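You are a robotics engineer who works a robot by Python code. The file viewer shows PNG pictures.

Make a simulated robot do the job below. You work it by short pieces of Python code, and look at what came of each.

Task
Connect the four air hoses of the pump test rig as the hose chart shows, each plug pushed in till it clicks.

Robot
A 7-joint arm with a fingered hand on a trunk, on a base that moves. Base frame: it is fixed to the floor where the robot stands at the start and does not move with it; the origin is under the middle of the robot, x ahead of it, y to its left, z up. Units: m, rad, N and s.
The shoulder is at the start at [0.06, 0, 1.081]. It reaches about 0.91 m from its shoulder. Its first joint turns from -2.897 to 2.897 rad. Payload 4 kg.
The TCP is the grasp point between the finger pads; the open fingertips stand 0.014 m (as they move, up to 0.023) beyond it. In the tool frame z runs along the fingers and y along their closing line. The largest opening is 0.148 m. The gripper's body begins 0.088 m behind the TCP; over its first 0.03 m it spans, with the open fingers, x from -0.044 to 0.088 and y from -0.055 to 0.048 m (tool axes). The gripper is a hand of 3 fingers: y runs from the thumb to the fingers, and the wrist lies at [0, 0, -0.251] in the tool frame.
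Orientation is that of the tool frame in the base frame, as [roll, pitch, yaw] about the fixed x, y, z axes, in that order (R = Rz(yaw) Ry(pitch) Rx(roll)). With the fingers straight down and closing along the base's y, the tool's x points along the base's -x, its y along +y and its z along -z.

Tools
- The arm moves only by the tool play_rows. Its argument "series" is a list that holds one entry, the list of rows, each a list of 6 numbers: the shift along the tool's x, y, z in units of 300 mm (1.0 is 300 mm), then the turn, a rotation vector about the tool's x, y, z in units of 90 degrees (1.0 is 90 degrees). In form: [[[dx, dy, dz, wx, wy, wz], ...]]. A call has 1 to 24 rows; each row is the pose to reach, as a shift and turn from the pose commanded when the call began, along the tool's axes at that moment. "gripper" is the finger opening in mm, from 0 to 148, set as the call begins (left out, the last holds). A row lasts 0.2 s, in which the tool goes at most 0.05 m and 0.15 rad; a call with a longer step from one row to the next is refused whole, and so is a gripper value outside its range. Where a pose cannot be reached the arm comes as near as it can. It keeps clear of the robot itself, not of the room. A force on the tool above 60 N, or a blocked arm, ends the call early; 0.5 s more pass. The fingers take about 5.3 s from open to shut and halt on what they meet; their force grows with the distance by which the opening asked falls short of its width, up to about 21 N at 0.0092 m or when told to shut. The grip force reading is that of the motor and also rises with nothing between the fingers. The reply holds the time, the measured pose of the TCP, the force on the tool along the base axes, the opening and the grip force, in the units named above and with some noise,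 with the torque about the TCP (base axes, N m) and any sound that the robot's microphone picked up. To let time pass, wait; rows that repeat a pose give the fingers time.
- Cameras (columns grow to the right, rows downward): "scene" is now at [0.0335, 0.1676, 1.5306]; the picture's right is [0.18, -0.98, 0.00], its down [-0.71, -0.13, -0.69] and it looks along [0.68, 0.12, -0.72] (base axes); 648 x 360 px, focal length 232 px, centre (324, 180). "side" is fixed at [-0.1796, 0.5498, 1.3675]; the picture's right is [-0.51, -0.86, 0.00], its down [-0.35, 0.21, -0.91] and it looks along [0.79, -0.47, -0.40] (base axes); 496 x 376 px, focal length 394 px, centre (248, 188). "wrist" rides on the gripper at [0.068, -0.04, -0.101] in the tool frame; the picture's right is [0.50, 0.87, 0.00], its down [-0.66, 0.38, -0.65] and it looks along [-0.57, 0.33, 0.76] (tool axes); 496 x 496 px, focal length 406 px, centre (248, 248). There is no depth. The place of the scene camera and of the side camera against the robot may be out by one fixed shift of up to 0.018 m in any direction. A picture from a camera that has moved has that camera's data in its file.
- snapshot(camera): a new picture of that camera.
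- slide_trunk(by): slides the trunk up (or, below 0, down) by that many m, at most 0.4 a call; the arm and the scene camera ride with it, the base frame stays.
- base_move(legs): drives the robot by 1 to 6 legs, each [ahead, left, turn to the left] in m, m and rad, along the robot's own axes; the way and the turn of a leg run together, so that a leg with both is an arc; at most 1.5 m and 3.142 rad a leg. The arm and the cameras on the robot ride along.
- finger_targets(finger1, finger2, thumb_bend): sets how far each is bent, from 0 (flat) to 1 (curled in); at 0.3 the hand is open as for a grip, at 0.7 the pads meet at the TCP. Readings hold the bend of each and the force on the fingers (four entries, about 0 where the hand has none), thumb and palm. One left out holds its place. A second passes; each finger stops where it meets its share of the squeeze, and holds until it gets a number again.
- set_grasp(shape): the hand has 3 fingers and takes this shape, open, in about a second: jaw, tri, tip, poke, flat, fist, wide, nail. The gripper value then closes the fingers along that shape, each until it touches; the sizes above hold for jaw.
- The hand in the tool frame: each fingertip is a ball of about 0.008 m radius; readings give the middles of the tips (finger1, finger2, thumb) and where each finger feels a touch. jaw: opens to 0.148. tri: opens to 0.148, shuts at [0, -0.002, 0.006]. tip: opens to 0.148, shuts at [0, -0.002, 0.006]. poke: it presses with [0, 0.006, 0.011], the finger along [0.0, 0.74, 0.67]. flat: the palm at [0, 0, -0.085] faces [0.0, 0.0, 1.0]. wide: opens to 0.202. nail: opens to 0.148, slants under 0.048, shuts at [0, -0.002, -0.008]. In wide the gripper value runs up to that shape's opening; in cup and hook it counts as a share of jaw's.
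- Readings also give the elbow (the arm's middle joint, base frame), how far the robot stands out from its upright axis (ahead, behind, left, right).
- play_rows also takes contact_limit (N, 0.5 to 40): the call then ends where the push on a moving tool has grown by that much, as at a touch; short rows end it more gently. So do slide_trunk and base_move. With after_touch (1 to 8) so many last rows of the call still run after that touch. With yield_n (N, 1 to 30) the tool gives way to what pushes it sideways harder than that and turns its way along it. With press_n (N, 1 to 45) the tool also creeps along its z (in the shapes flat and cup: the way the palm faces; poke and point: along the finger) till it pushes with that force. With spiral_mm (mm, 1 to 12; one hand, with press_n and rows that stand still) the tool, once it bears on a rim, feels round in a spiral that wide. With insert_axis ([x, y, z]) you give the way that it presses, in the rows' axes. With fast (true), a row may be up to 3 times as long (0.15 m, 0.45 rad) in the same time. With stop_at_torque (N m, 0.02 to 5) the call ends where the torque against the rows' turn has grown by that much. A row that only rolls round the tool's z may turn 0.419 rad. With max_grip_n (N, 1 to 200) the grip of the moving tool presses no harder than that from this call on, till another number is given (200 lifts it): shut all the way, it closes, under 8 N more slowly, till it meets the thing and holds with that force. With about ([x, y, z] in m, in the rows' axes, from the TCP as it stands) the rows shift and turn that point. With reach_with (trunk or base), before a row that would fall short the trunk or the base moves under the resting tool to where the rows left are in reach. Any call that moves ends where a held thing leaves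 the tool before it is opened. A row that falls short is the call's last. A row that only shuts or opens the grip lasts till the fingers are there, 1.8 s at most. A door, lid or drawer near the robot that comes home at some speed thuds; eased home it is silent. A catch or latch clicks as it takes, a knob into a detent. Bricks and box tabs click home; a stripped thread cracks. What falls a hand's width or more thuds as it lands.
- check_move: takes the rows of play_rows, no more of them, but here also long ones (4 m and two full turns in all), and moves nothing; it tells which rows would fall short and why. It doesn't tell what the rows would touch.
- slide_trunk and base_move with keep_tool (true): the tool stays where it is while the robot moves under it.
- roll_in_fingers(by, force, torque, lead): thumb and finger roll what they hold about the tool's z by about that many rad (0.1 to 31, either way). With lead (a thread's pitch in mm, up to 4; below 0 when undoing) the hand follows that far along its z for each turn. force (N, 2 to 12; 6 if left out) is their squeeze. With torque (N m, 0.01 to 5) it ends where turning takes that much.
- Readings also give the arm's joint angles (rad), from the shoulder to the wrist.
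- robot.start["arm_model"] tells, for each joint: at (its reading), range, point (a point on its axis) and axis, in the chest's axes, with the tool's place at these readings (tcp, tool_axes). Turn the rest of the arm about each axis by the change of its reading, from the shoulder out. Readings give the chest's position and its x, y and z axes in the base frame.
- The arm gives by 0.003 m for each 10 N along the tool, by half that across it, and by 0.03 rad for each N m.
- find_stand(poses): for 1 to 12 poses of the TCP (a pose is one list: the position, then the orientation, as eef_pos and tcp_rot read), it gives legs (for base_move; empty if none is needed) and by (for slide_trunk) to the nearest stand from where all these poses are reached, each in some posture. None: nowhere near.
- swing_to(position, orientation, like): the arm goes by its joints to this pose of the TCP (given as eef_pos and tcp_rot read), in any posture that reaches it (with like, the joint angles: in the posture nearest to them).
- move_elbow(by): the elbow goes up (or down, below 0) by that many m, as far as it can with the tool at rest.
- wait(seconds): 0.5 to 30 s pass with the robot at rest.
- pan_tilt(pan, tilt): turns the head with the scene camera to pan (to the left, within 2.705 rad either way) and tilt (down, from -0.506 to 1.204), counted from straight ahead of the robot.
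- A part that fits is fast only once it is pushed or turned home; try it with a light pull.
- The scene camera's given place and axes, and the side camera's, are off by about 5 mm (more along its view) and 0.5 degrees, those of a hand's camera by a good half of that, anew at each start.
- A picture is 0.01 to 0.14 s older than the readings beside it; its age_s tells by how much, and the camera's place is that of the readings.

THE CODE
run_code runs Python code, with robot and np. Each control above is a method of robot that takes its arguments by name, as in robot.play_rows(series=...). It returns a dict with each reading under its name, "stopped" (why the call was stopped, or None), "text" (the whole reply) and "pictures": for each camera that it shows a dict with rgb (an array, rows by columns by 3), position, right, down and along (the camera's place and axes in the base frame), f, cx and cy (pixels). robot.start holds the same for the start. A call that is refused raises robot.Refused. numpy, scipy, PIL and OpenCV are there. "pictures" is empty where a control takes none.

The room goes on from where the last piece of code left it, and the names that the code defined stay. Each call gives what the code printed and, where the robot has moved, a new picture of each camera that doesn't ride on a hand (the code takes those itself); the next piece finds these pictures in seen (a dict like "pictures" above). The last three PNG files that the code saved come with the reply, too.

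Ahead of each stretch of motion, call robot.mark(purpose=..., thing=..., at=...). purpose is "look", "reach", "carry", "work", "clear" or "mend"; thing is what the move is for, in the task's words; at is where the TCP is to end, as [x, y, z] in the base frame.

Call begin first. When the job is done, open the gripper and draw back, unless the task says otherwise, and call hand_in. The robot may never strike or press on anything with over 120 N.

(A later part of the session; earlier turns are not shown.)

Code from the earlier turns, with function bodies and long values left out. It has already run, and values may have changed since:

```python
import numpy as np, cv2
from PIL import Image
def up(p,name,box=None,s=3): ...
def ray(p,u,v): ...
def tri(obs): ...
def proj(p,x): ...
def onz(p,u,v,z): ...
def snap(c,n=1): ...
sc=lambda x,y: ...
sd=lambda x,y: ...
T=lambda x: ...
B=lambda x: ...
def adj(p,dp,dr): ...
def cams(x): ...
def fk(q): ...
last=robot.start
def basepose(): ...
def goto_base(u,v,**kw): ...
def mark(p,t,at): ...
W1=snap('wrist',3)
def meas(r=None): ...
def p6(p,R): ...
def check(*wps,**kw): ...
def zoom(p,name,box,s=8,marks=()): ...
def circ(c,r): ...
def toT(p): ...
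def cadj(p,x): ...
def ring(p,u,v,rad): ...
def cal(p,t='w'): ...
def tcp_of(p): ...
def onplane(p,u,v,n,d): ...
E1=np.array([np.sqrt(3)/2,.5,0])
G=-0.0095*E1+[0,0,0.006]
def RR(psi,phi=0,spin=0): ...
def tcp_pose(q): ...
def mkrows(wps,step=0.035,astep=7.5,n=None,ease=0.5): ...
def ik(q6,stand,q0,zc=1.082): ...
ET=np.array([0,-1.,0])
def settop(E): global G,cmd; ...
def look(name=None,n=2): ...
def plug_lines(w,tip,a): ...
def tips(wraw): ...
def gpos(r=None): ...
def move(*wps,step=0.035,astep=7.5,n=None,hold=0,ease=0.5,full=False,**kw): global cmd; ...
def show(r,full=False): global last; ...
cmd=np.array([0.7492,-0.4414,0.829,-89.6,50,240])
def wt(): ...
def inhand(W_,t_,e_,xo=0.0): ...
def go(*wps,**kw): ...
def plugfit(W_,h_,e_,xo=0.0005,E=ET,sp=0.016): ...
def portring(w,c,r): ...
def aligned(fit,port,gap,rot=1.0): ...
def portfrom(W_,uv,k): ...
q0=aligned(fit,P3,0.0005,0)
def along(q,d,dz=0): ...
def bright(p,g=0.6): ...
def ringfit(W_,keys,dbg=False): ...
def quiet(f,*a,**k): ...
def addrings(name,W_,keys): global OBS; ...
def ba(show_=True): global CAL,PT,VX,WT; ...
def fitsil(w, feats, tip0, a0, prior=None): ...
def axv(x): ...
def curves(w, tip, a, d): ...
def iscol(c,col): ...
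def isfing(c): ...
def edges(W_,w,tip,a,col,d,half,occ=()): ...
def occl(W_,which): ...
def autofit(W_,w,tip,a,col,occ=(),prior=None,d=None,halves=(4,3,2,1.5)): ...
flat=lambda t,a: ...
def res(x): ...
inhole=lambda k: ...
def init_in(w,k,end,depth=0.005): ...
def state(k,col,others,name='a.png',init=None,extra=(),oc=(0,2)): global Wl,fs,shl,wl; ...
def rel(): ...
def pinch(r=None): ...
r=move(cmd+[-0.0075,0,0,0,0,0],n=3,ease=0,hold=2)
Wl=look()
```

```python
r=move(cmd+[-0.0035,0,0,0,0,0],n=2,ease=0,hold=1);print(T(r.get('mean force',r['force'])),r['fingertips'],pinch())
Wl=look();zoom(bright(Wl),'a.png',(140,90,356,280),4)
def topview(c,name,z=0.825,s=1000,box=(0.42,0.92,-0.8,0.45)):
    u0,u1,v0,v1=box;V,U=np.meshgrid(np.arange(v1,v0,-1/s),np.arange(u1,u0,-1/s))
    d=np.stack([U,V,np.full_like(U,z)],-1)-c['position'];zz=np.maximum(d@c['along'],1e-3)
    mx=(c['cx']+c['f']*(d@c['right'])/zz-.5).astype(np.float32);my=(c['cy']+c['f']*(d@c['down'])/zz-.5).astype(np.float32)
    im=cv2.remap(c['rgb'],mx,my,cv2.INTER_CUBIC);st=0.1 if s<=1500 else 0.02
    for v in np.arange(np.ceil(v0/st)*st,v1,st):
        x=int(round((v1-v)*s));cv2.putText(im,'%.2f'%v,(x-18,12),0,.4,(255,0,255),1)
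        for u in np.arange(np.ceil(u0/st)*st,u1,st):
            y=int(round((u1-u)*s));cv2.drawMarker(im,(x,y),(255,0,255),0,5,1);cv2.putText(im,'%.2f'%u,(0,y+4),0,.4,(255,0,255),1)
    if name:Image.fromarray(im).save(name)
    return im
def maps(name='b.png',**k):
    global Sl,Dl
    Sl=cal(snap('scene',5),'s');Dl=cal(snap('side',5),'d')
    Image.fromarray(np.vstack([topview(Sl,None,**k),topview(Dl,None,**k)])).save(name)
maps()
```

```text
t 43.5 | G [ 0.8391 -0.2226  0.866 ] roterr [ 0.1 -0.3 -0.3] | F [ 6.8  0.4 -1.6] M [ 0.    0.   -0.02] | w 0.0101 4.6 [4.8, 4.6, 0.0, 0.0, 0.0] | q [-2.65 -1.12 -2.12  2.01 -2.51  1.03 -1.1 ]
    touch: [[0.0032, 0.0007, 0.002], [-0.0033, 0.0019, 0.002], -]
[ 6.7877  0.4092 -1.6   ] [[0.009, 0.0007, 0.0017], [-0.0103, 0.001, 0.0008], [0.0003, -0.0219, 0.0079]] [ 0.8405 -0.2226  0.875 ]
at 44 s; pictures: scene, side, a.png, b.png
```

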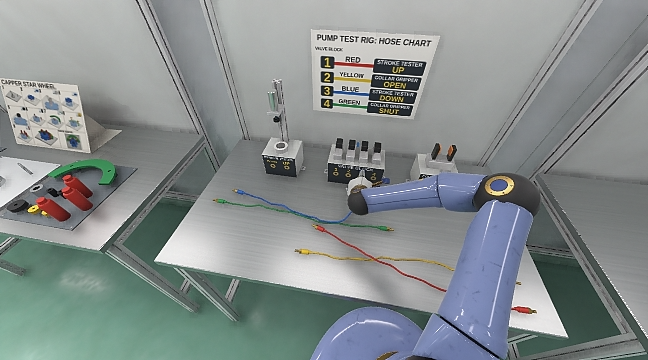

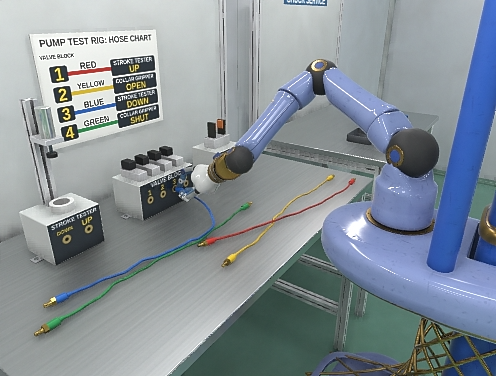

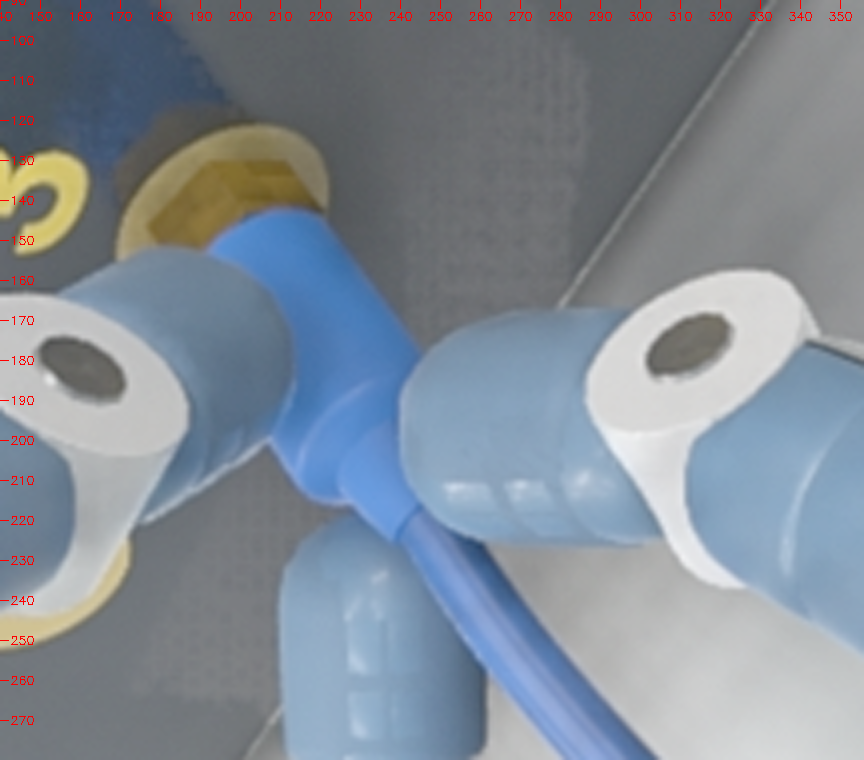

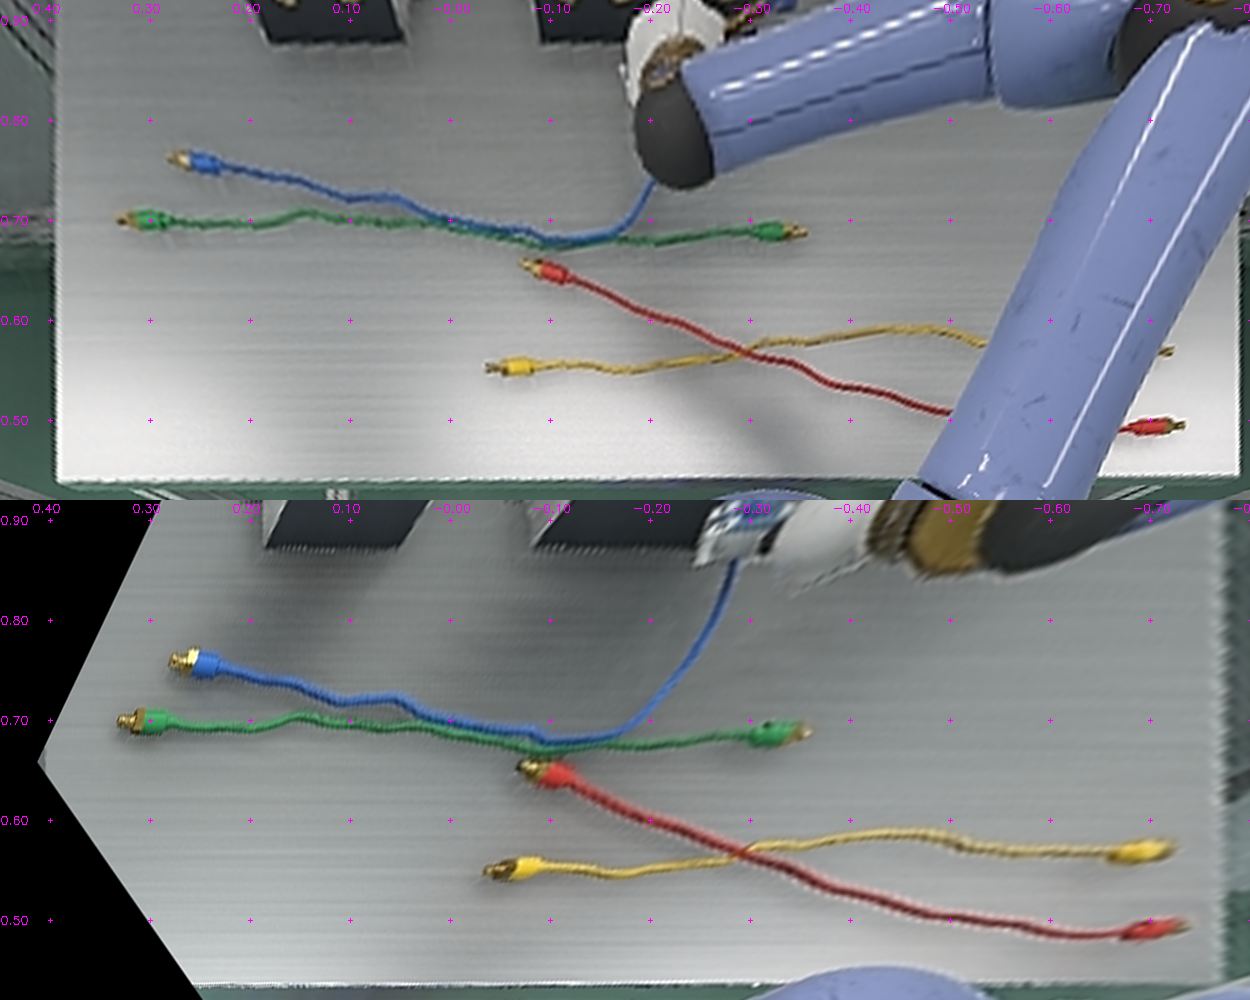

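```python
def move(*wps,step=0.035,astep=7.5,n=None,hold=0,pre=0,ease=0.5,full=False,**kw):
    global cmd
    rows,end=mkrows(wps,step,astep,n,ease);rows=[[0.]*6]*pre+rows+[rows[-1]]*hold
    r=robot.play_rows(series=[rows],**kw)
    prev=np.array(wps[-2][:3]) if len(wps)>1 else cmd[:3].copy()
    cmd=end.copy();show(r,full)
    if 'press_n' in kw or 'yield_n' in kw or (r['stopped'] and 'measured one' in r['stopped']): cmd[:3]=gpos()
    elif r['stopped']:
        d=end[:3]-prev
        if np.linalg.norm(d)>1e-5:
            d/=np.linalg.norm(d);q=end[:3]+d*((gpos()-end[:3])@d)
            cmd[:3]=q if np.linalg.norm(q-gpos())<0.004 else gpos()
    return r
def table_plug(c,tip,end,z=0.8277):
    t=onz(c,*tip,z);e=onz(c,*end,z);a=(t-e)/np.linalg.norm(t-e);print('plug',t,e,np.linalg.norm(t-e).round(4),np.degrees(np.arctan2(a[1],a[0])).round(1));return (t+e)/2+a*.028,a
tp=table_plug(cal(W1),(280,219),(312.5,234.5))
for st in [(0.18,-0.2),(0.18,-0.14)]:
    for k,q,s5 in [('gR',[.685,-.30,.828,-87,50,240],[-1.6,1.6,-.5]),('SHUT',[.84,-.4765,.866,0,50,240],[-2.3,.5,-1.1]),('gL',[.69,.03,.828,88,50,0],[0,.5,-.6]),('4',[.84,-.271,.866,0,50,0],[-2.3,.8,2.6])]:
        print(st,k,*[np.round(a,2) for a in ik(q,st,[-2.4,-1,-2.1,1.8]+s5)])
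mark('clear','blue hose plug',[0.77,-0.25,0.93])
r=go([0.825,-0.222,0.895,0,54,240],[0.765,-0.25,0.92,-30,52,240],step=0.02,pre=3,gripper=24)
mark('reach','green hose plug',[0.685,-0.30,0.84])
r=show(goto_base(0.18,-0.19,keep_tool=True));print(basepose())
maps()
```

```text
plug [ 0.6851 -0.3546  0.8277] [ 0.6852 -0.2957  0.8277] 0.0589 -90.0
(0.18, -0.2) gR [-2.65 -1.15 -2.21  1.87 -1.65  1.67 -0.38] 0.01
(0.18, -0.2) SHUT [-1.92 -1.12 -2.21  1.68 -1.97  0.14 -2.17] 0.0
(0.18, -0.2) gL [-2.48 -1.2  -2.19  1.89  0.01  0.39 -0.63] 0.0
(0.18, -0.2) 4 [-2.1  -1.23 -1.98  2.04 -2.49  0.74  2.64] 0.01
(0.18, -0.14) gR [-2.51 -1.13 -2.22  1.9  -1.73  1.62 -0.45] 0.0
(0.18, -0.14) SHUT [-2.03 -1.04 -2.48  1.51 -2.37 -0.14 -1.66] 0.01
(0.18, -0.14) gL [-2.36 -1.18 -2.21  1.89  0.03  0.49 -0.73] 0.0
(0.18, -0.14) 4 [-1.99 -1.23 -2.    1.98 -2.47  0.6   2.54] 0.01
t 46.3 | G [ 0.7656 -0.2497  0.9184] roterr [ 0. -0.  0.] | F [ 0.1 -0.2  0. ] M [ 0.02 -0.02  0.02] | w 0.0237 0.1 [0.1, 0.0, 0.0, 0.0, 0.0] | q [-2.78 -0.98 -2.    2.06 -1.99  1.46 -0.87]
t 49.9 | G [ 0.7657 -0.2501  0.9186] roterr [-0.2 -0.1 -0.1] | F [-0.2 -0.2  0.1] M [-0.01  0.    0.01] | w 0.0237 0.0 [0.1, 0.0, 0.0, 0.0, 0.0] | q [-2.33 -0.87 -2.02  2.23 -2.18  1.19 -0.95]
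(array([ 0.179 , -0.1867]), np.float64(-0.0007494970493407416))
at 50 s; pictures: scene, side, b.png
```

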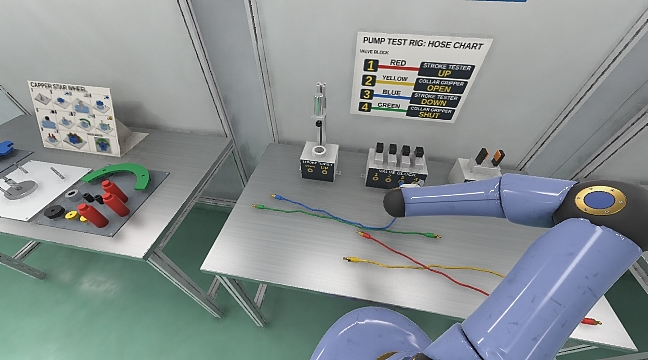

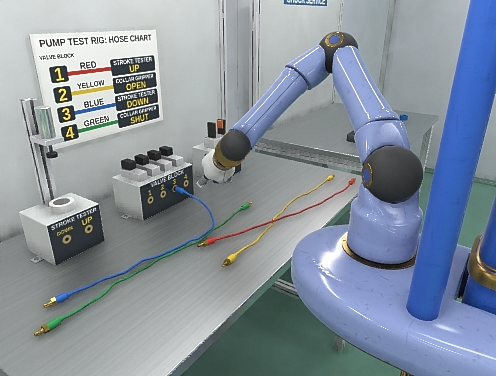

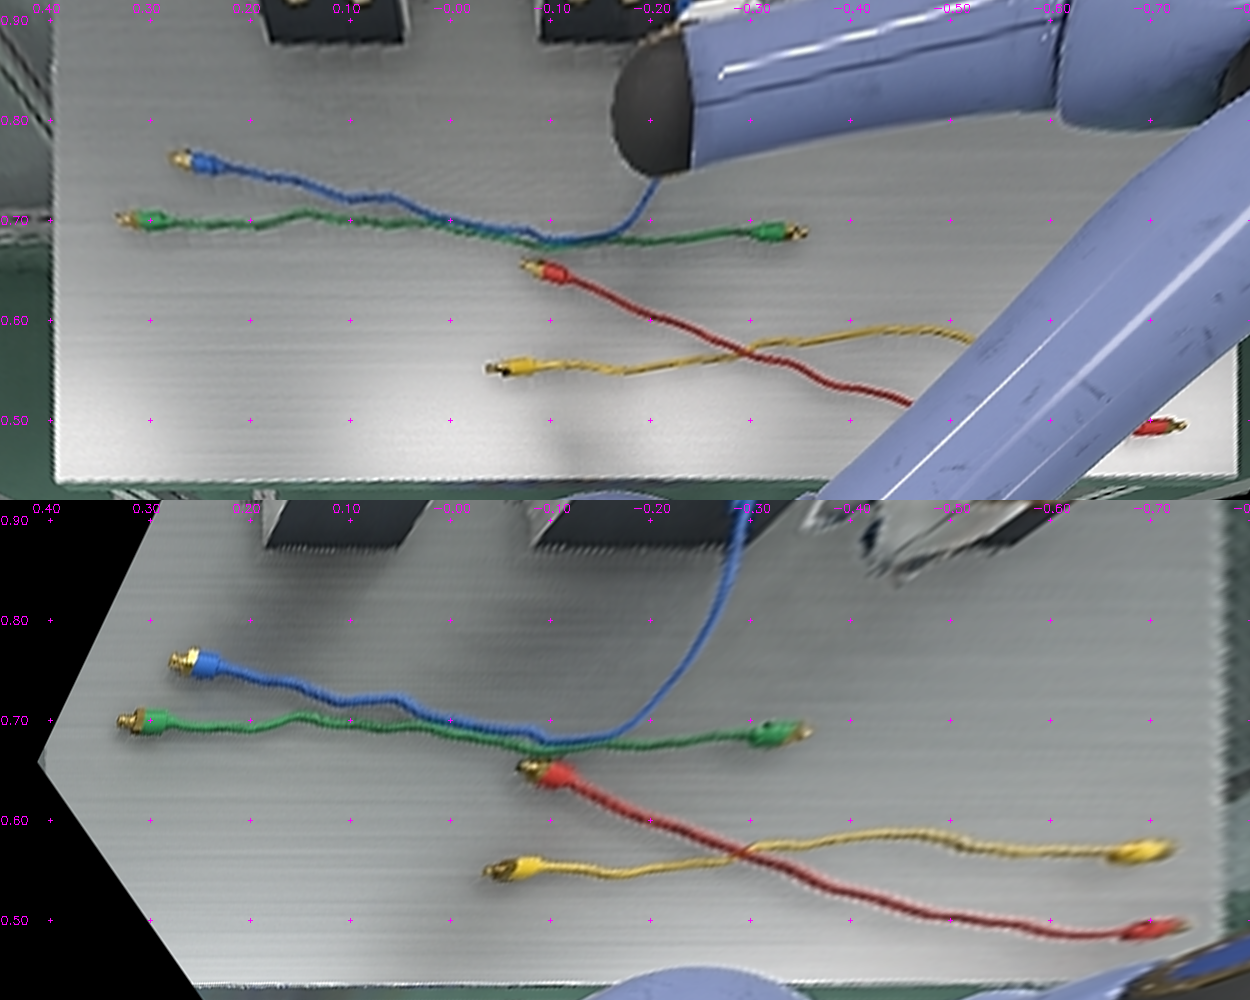

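```python
r=go([0.70,-0.29,0.895,-75,50,240],[0.686,-0.300,0.852,-90,50,240],step=0.02,gripper=17)
Wg=look();zoom(Wg,'a.png',(170,90,350,260),6,plug_lines(cal(Wg),np.array([0.686,-0.356,.8277]),[0,-1,0]))
p,R=tcp_of(Wg);print(p+R@G,last['fingertips'])
```

```text
t 52.3 | G [ 0.6842 -0.2994  0.8515] roterr [-0.5 -0.3 -0.2] | F [ 0.3 -0.   0.2] M [-0.03  0.03  0.03] | w 0.0177 0.2 [0.0, 0.0, 0.0, 0.0, 0.0] | q [-2.6  -1.13 -2.17  1.85 -1.62  1.72 -0.4 ]
[ 0.685  -0.3006  0.8501] [[0.0139, 0.0082, 0.0059], [-0.0144, 0.008, 0.0045], [-0.0004, -0.0158, 0.0064]]
at 52 s; pictures: scene, side, a.png
```

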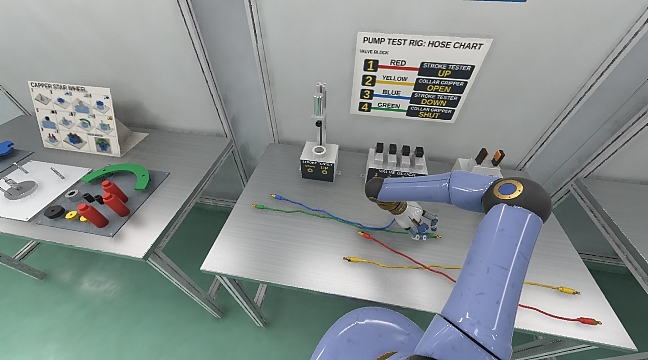

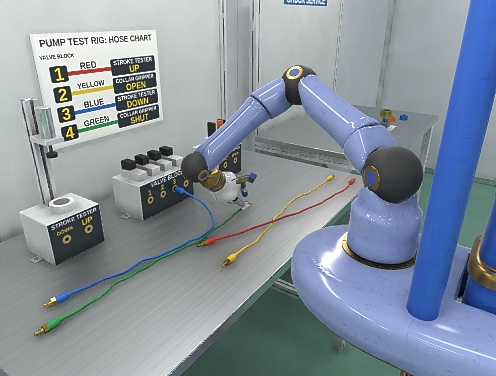

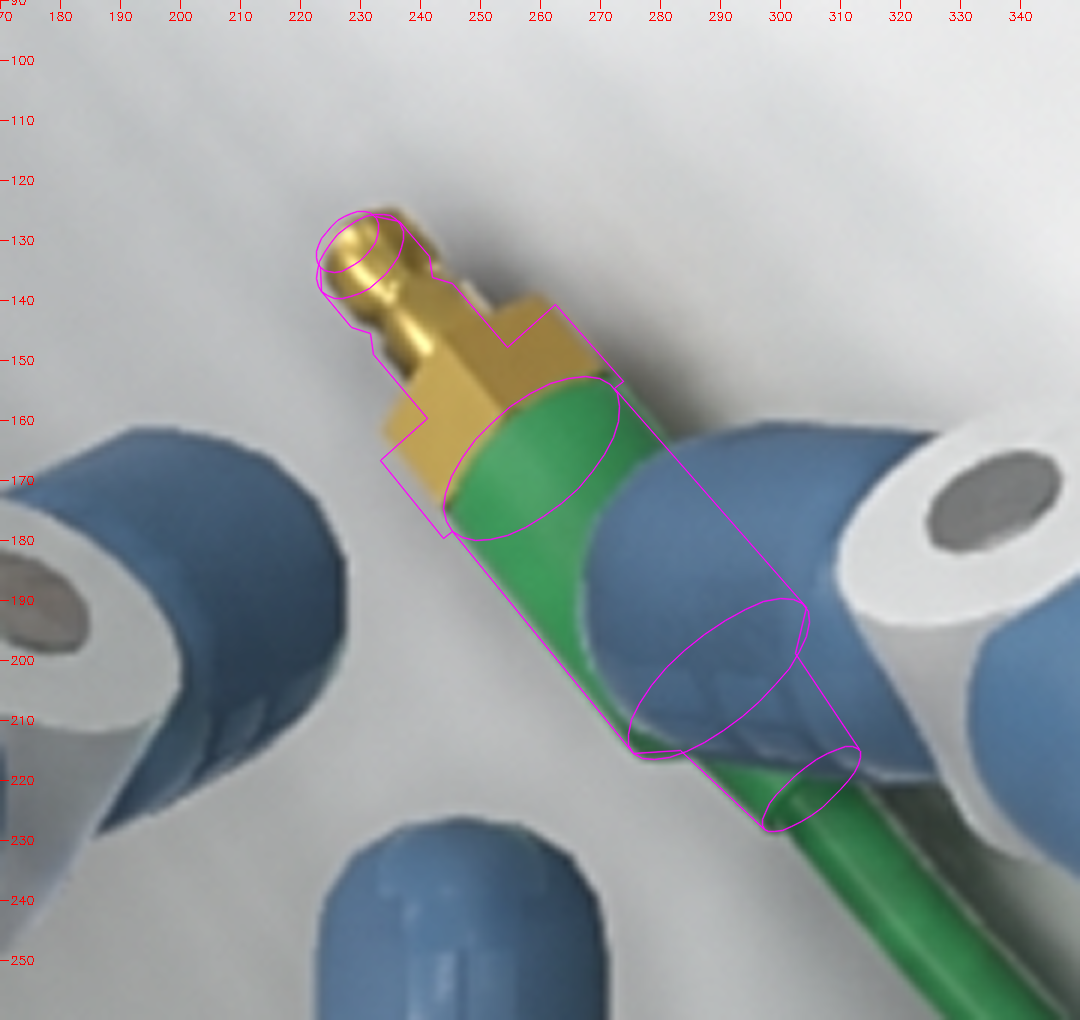

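```python
ZP=0.8273
def fit_table(W_,tip,a,col,oc=(0,2),box=(170,90,350,260)):
    p,R=tcp_of(W_);g=p+R@G;w=cal(W_);w['position']=w['position']+((g+gpos(W_['r'])+cmd[:3])/3-g)
    f=autofit(W_,w,np.array(tip,float),np.array(a,float),col,occl(W_,oc),lambda t,a:[(t[2]-ZP)/.0001,a[2]/.002],halves=(7,6,5,4,3,2))
    zoom(W_,'a.png',box,5,plug_lines(w,*f[:2])+list(f[2].values()))
    q=cmd.copy();q[:3]=f[0]-f[1]*0.0548+(cmd[:3]-(g+gpos(W_['r'])+cmd[:3])/3);q[3]=np.degrees(np.arctan2(f[1][1],f[1][0]));print('grasp',q)
    return q
def down(q):
    a=q.copy();a[2]=0.840;b=q.copy();b[2]=0.8245
    return move(a,b,step=0.004,ease=0.6,contact_limit=6)
q=fit_table(Wg,[0.686,-0.356,.8277],[0,-1,0],'green')
assert np.linalg.norm(q[:2]-cmd[:2])<0.004 and abs(q[3]+90)<4
r=down(q);print(r['fingertips'])
r=show(robot.finger_targets(finger1=0.85,finger2=0.85,thumb_bend=0.637));print(r['fingertips'],r['bend'])
Wl=look();zoom(Wl,'b.png',(140,90,356,280),5)
```

```text
tip [ 0.6861 -0.3558  0.8273] yaw,pitch [-90.9   0. ] n 41 rms px 0.42 sd [0.1 0.1 0.1] [0.2 0.1]
grasp [  0.6879  -0.301    0.8281 -90.9064  50.     240.    ]
t 54.2 | G [ 0.6881 -0.3014  0.8262] roterr [-0.4 -0.3 -0.1] | F [0.3 1.2 4.9] M [ 0.   -0.02  0.  ] | w 0.0177 0.2 [3.0, 2.3, 0.0, 0.0, 0.1] | q [-2.62 -1.19 -2.2   1.81 -1.65  1.71 -0.38]
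    touch: [[0.0171, 0.0132, 0.0111], [-0.017, 0.0131, 0.01], -]
[[0.0137, 0.0061, 0.005], [-0.0145, 0.0067, 0.0049], [-0.0004, -0.0158, 0.0064]]
t 55.2 | G [ 0.6872 -0.3024  0.8229] roterr [-0.4 -0.3 -0.2] | F [-0.5  0.6 -0.6] M [0.   0.01 0.01] | w 0.0113 5.4 [5.0, 4.7, 0.0, 0.0, 0.0] | q [-2.62 -1.19 -2.21  1.81 -1.65  1.7  -0.38]
    mean force: [-0.43, 0.49, 1.38]
    touch: [[0.005, 0.0021, 0.0037], [-0.0044, 0.0036, 0.0046], -]
[[0.01, 0.0031, 0.0033], [-0.0102, 0.0027, 0.0031], [0.0001, -0.0209, 0.0062]] [0.7, 0.7, 0.63]
at 55 s; pictures: scene, side, a.png, b.png
```

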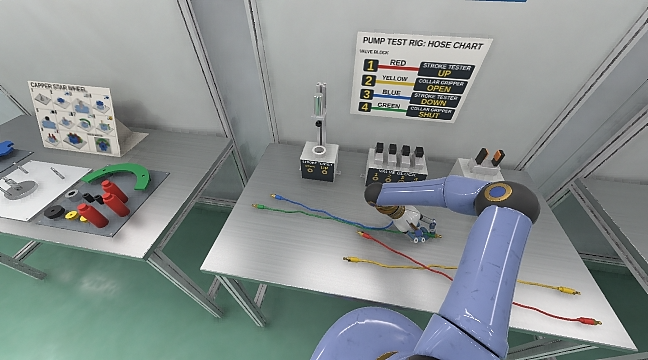

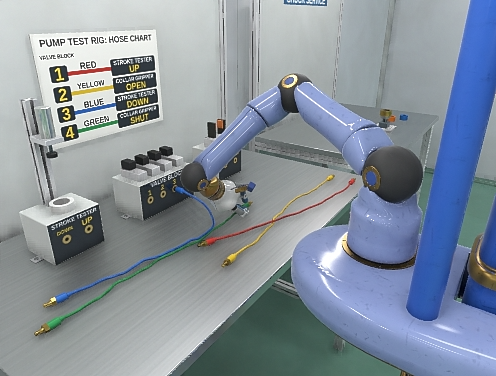

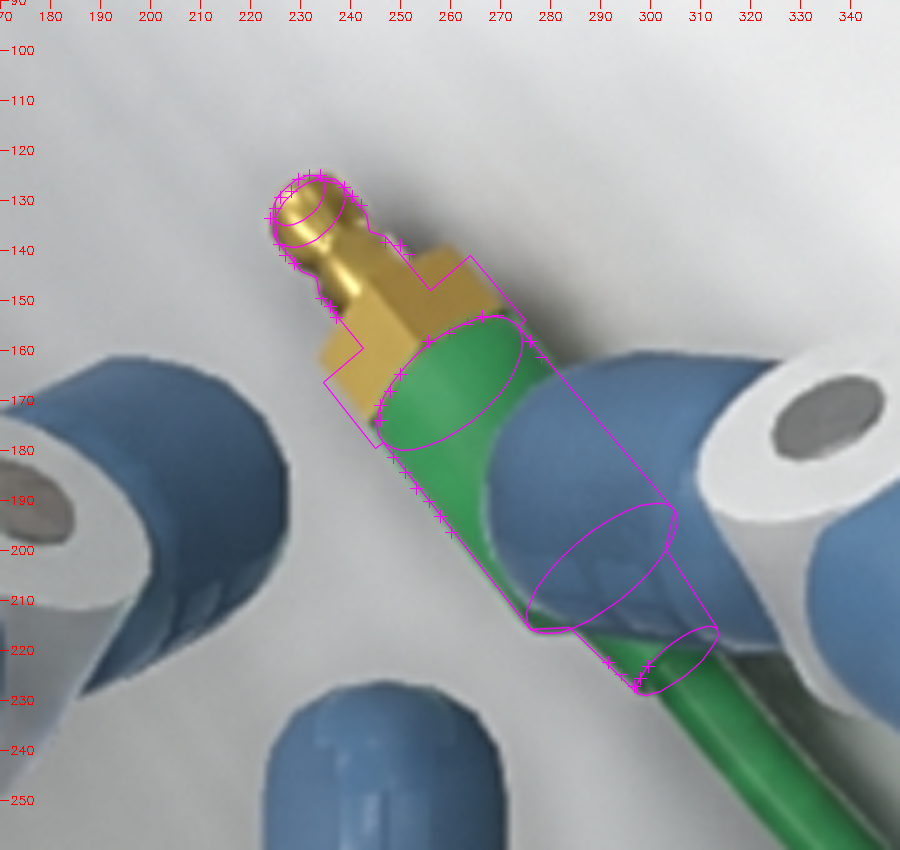

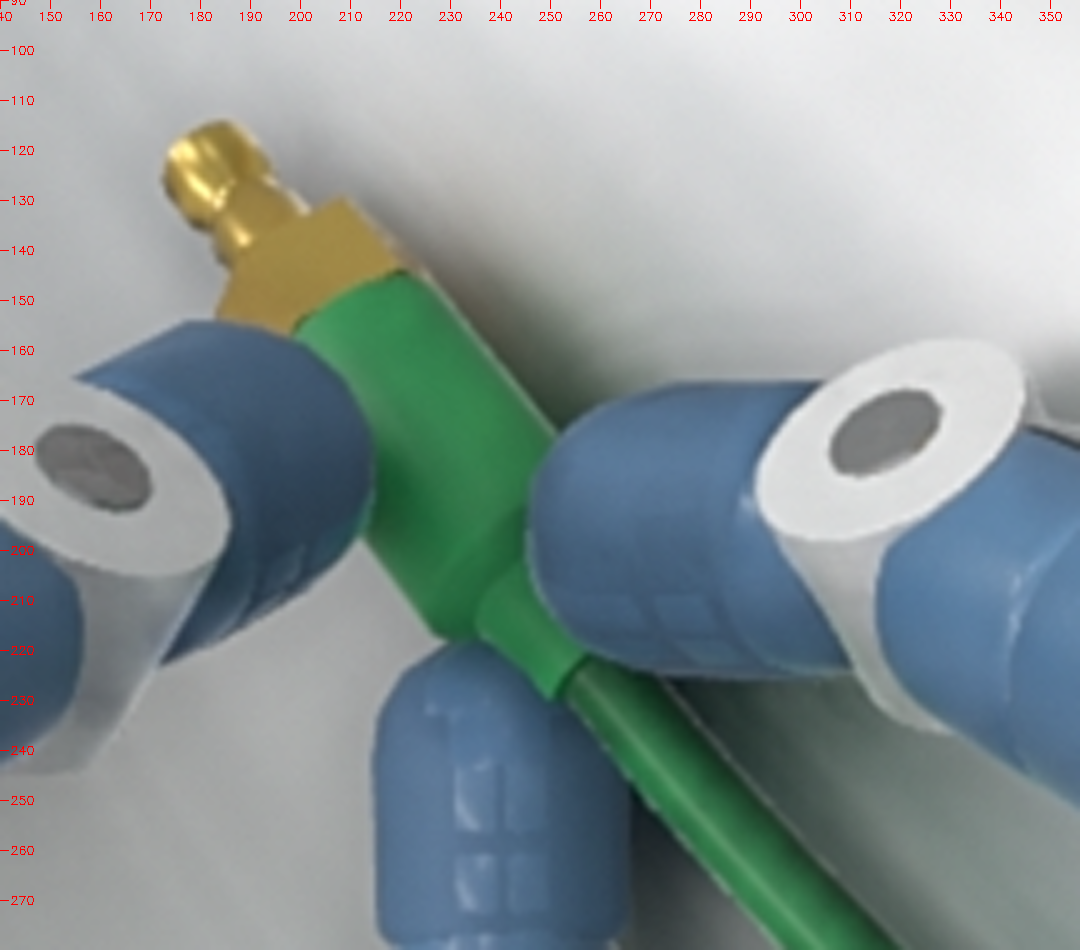

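```python
mark('carry','green hose plug to collar gripper SHUT',[0.825,-0.4765,0.878])
r=go([0.685,-0.32,0.862,-90,50,240],[0.69,-0.44,0.875,-70,50,240],[0.75,-0.485,0.872,-25,50,240],[0.811,-0.4765,0.867,0,50,240],step=0.02,astep=6)
print(r['fingertips'],pinch())
Wl=look(n=4);zoom(bright(Wl,.75),'a.png',(130,60,300,250),6);maps()
```

```text
t 59.7 | G [ 0.8106 -0.4771  0.8659] roterr [-0.4  0.1 -0.4] | F [-0.2  0.2 -0.6] M [ 0.   -0.01 -0.01] | w 0.0114 4.4 [5.3, 4.4, 0.0, 0.0, 0.0] | q [-1.86 -1.05 -2.25  1.75 -2.34  0.09 -1.79]
    touch: [[0.0053, 0.0021, 0.0048], [-0.0037, 0.0034, 0.0036], -]
[[0.01, 0.0031, 0.0033], [-0.0102, 0.0027, 0.0031], [0.0001, -0.0209, 0.0062]] [ 0.8136 -0.4779  0.8722]
at 60 s; pictures: scene, side, a.png, b.png
```

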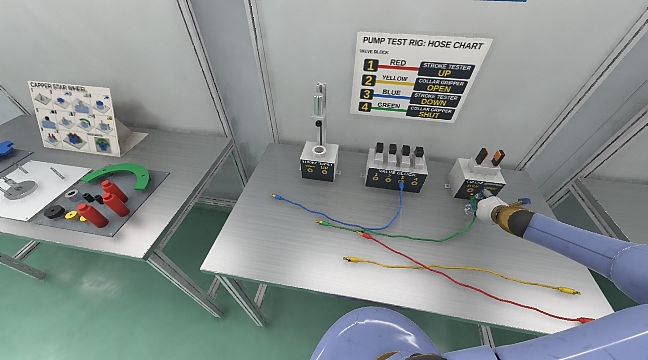

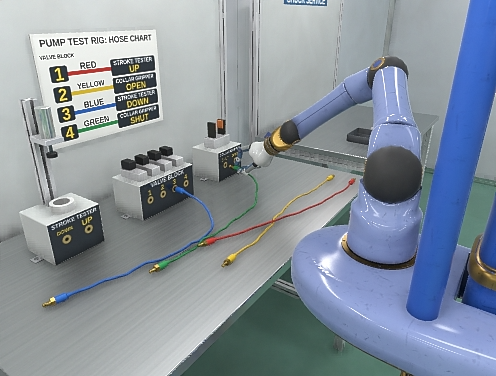

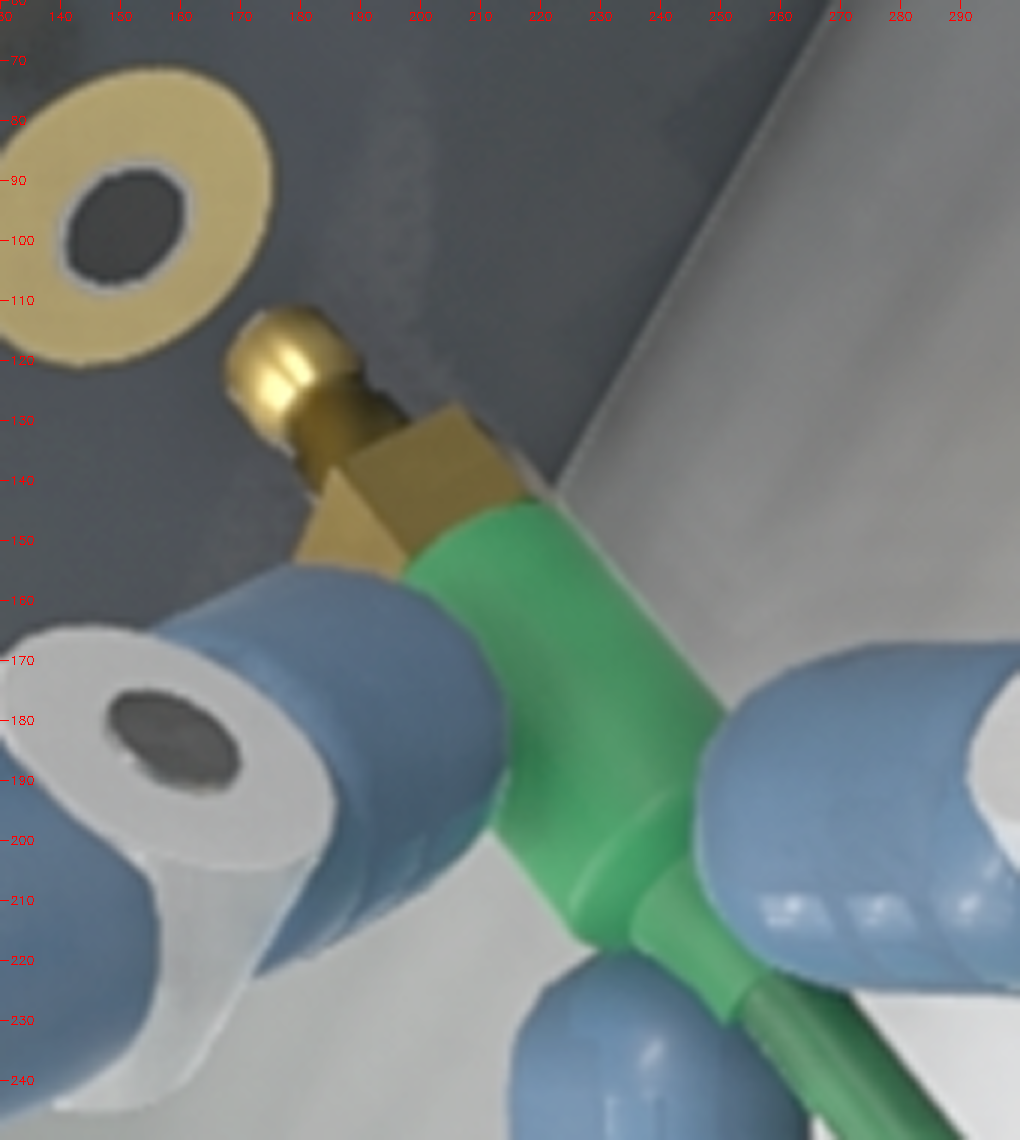

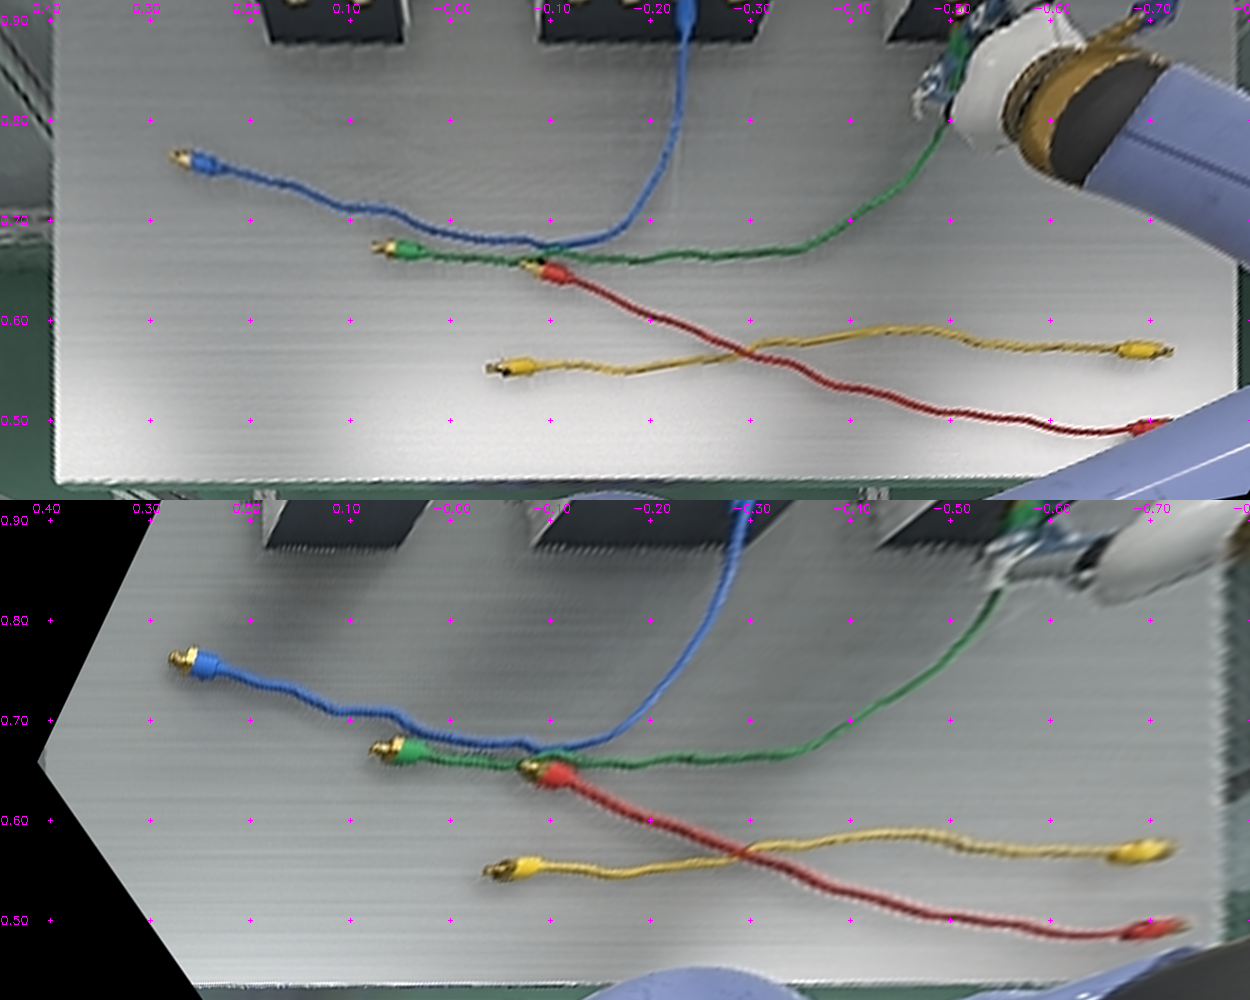

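```python
def fit_hand(W_,k,col,others=(),top=2,init=None,box=(120,60,300,250),xo=None):
    w,sh=ringfit(W_,[k]+list(others));p,R=tcp_of(W_);p=p+sh
    E={2:ET,0:E1}[top];n=np.cross(E,[0,0,-1.]);side=[i for i in range(3) if i!=top]
    ft=np.array(W_['r']['fingertips'])[side].mean(0);tc=np.mean([W_['r']['touch'][i] for i in side],0)
    if xo is None: xo=((ft+tc)/2)@n
    a0=R@(E*np.cos(np.radians(50))+[0,0,np.sin(np.radians(50))]);t0=p+R@(tc-0.001*E)+a0*0.0525
    if init:
        o,d=ray(w,*init);c=p+R@(tc-0.001*E);b=(c-o)@d;h=o+d*(b+np.sqrt(max(0,.0485**2-np.sum((c-o)**2)+b*b)));a0=(h-c)/np.linalg.norm(h-c);t0=h+a0*.004
    f=autofit(W_,w,t0,a0,col,occl(W_,[0,2]),lambda t,a:[((R.T@(t-a*.053-p))@n-xo)/.0002],halves=(7,6,5,4,3,2))
    zoom(bright(W_,.75),'a.png',box,6,[portring(w,PT[k],.011)]+plug_lines(w,*f[:2])+list(f[2].values()))
    t,a=R.T@(f[0]-p),R.T@f[1];print('tip-port mm',((f[0]-PT[k])*1000).round(1),'pinch s',((t-tc)@a*1000).round(1),'above',((tc-t)@np.cross(n,a)*1000).round(1),'xo',xo)
    return t,a,f[0],f[1]
Wh=Wl
plugfit(Wh,(179,122.5),(259,224),0.0003,sp=0.003)
fit=fit_hand(Wh,'SHUT','green',init=(179,122.5))
zoom(Sl,'b.png',(455,178,500,218),20,[proj(Sl,PT['SHUT']),proj(Sl,fit[2]),proj(Sl,fit[2]-fit[3]*.046)]);zoom(Dl,'c.png',(215,145,260,185),20,[proj(Dl,PT['SHUT']),proj(Dl,fit[2]),proj(Dl,fit[2]-fit[3]*.046)])
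```

```text
tool tip [ 0.0018 -0.0326  0.0443] axis [ 0.0278 -0.6737  0.7385] | world tip [ 0.8677 -0.4808  0.8736] yaw -1.9 pitch up 2.3
ringfit shift [-0.0004  0.0018 -0.0016] 48 0.36
tip [ 0.8669 -0.4789  0.8722] yaw,pitch [-1.7  3. ] n 44 rms px 0.5 sd [0.2 0.2 0.2] [0.2 0.3]
tip-port mm [-15.3  -2.5  -0.6] pinch s 53.0 above 1.3 xo 0.00034999999999999983
at 60 s; pictures: a.png, b.png, c.png
```

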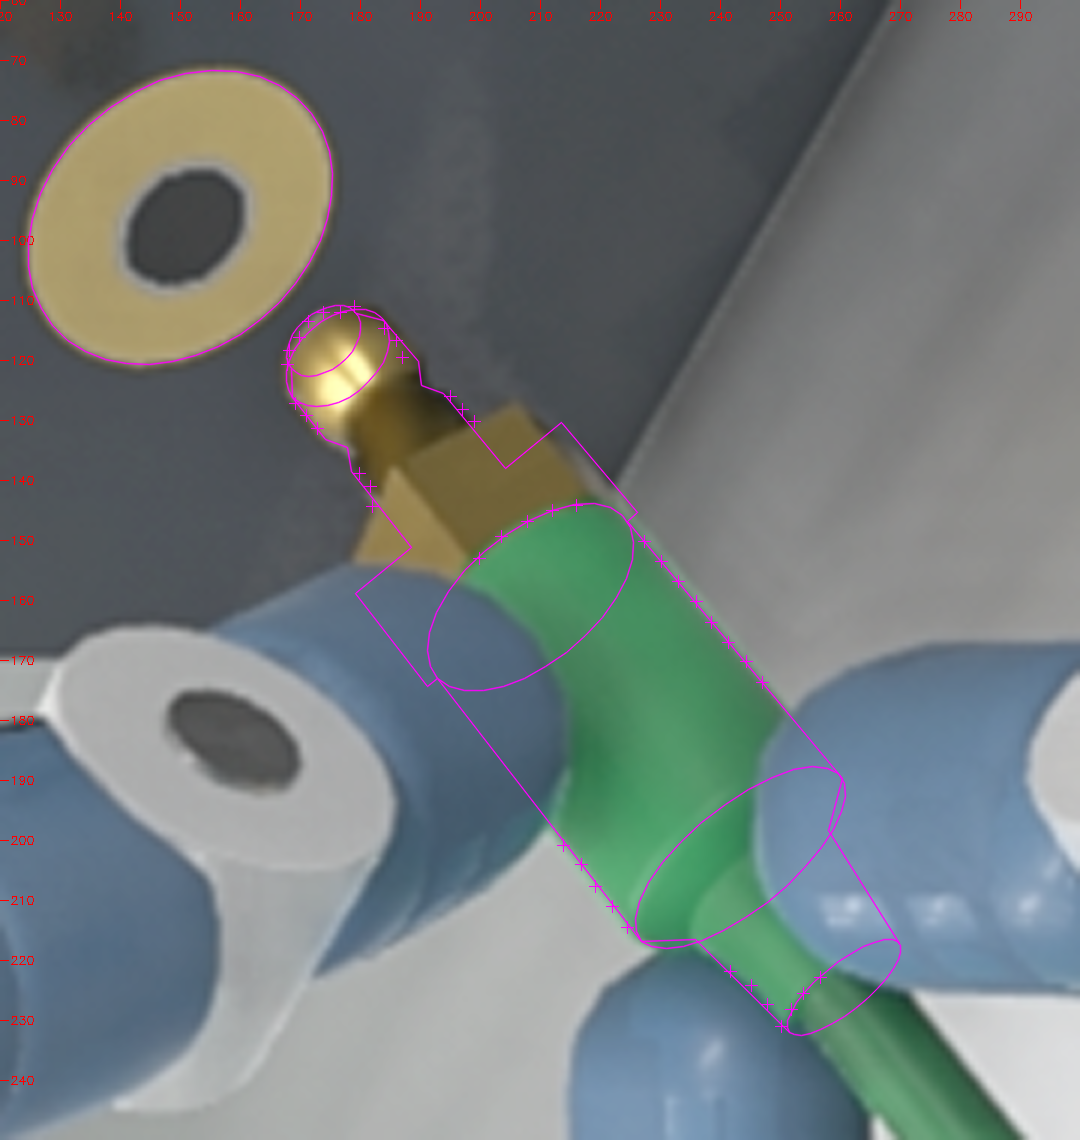

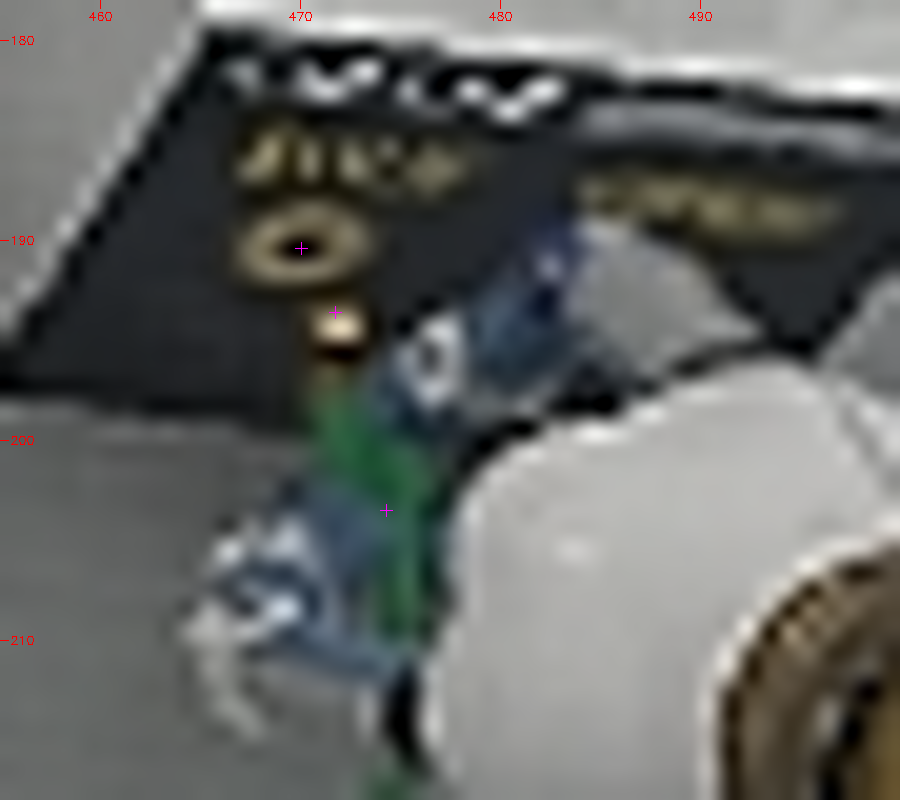

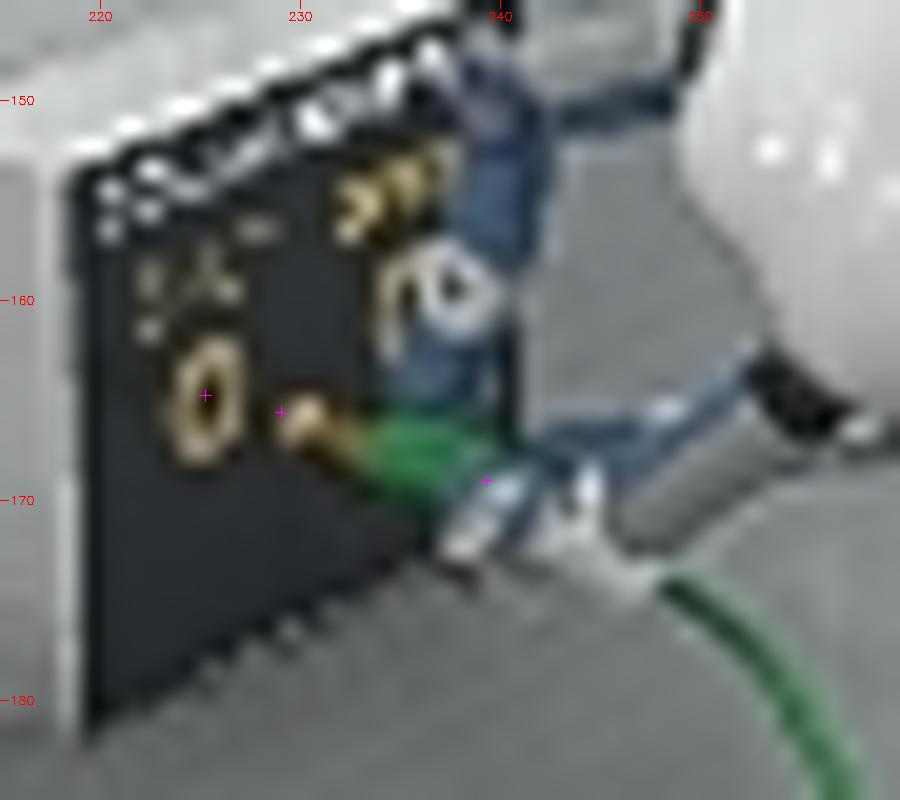

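```python
NY=0.2;NRM=axv([np.radians(NY),0])
def enter(fit,k,others=(),box=(130,70,300,250)):
    global q0,We
    r=go(aligned(fit,PT[k],0.003),n=4)
    We=look(n=3);w,sh=ringfit(We,[k]+list(others));p,R=tcp_of(We);p=p+sh
    f2=(fit[0],fit[1],p+R@fit[0],R@fit[1]);print('tip-port mm',((f2[2]-PT[k])*1000).round(1))
    zoom(bright(We,.75),'a.png',box,5,[portring(w,PT[k],.011)]+plug_lines(w,*f2[2:]))
    q0=aligned(f2,PT[k],0.0,0);print(q0-cmd)
    assert np.linalg.norm((q0-cmd)[1:3])<0.003
    r=move(along(q0,-0.001),along(q0,0.006),step=0.002,ease=0,contact_limit=3.5);print('went',(cmd-q0)[:3],pinch())
    Wl=look();zoom(bright(Wl,.75),'b.png',box,5);return r
mark('work','green hose plug into collar gripper SHUT',[0.845,-0.4765,0.878])
r=enter(fit,'SHUT')
```

```text
t 61.1 | G [ 0.8221 -0.4767  0.8701] roterr [-0.2 -0.2 -0.3] | F [ 0.2 -0.3 -0.7] M [ 0.   -0.04 -0.03] | w 0.0114 4.9 [5.3, 4.4, 0.0, 0.0, 0.0] | q [-2.04 -0.94 -2.47  1.67 -2.26 -0.08 -1.73]
    touch: [[0.0051, 0.0017, 0.0049], [-0.0039, 0.0029, 0.0041], -]
ringfit shift [-0.0007  0.0007 -0.0011] 42 0.28
tip-port mm [-3.3 -0.9  1.6]
[ 0.0033  0.0009 -0.0016  0.      0.      0.    ]
t 62.4 | G [ 0.8306 -0.4768  0.8684] roterr [-0.2 -0.1 -0.4] | F [-1.7  0.6  0.9] M [-0.02 -0.05 -0.06] | w 0.0116 5.9 [6.5, 4.9, 0.1, 0.0, 0.1] | q [-2.07 -0.95 -2.5   1.64 -2.26 -0.09 -1.71]
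    touch: [[0.0059, 0.0025, 0.0053], [-0.0042, 0.0045, 0.0037], -]
went [0.006 0.    0.   ] [ 0.8336 -0.4775  0.8738]
at 62 s; pictures: scene, side, a.png, b.png
```

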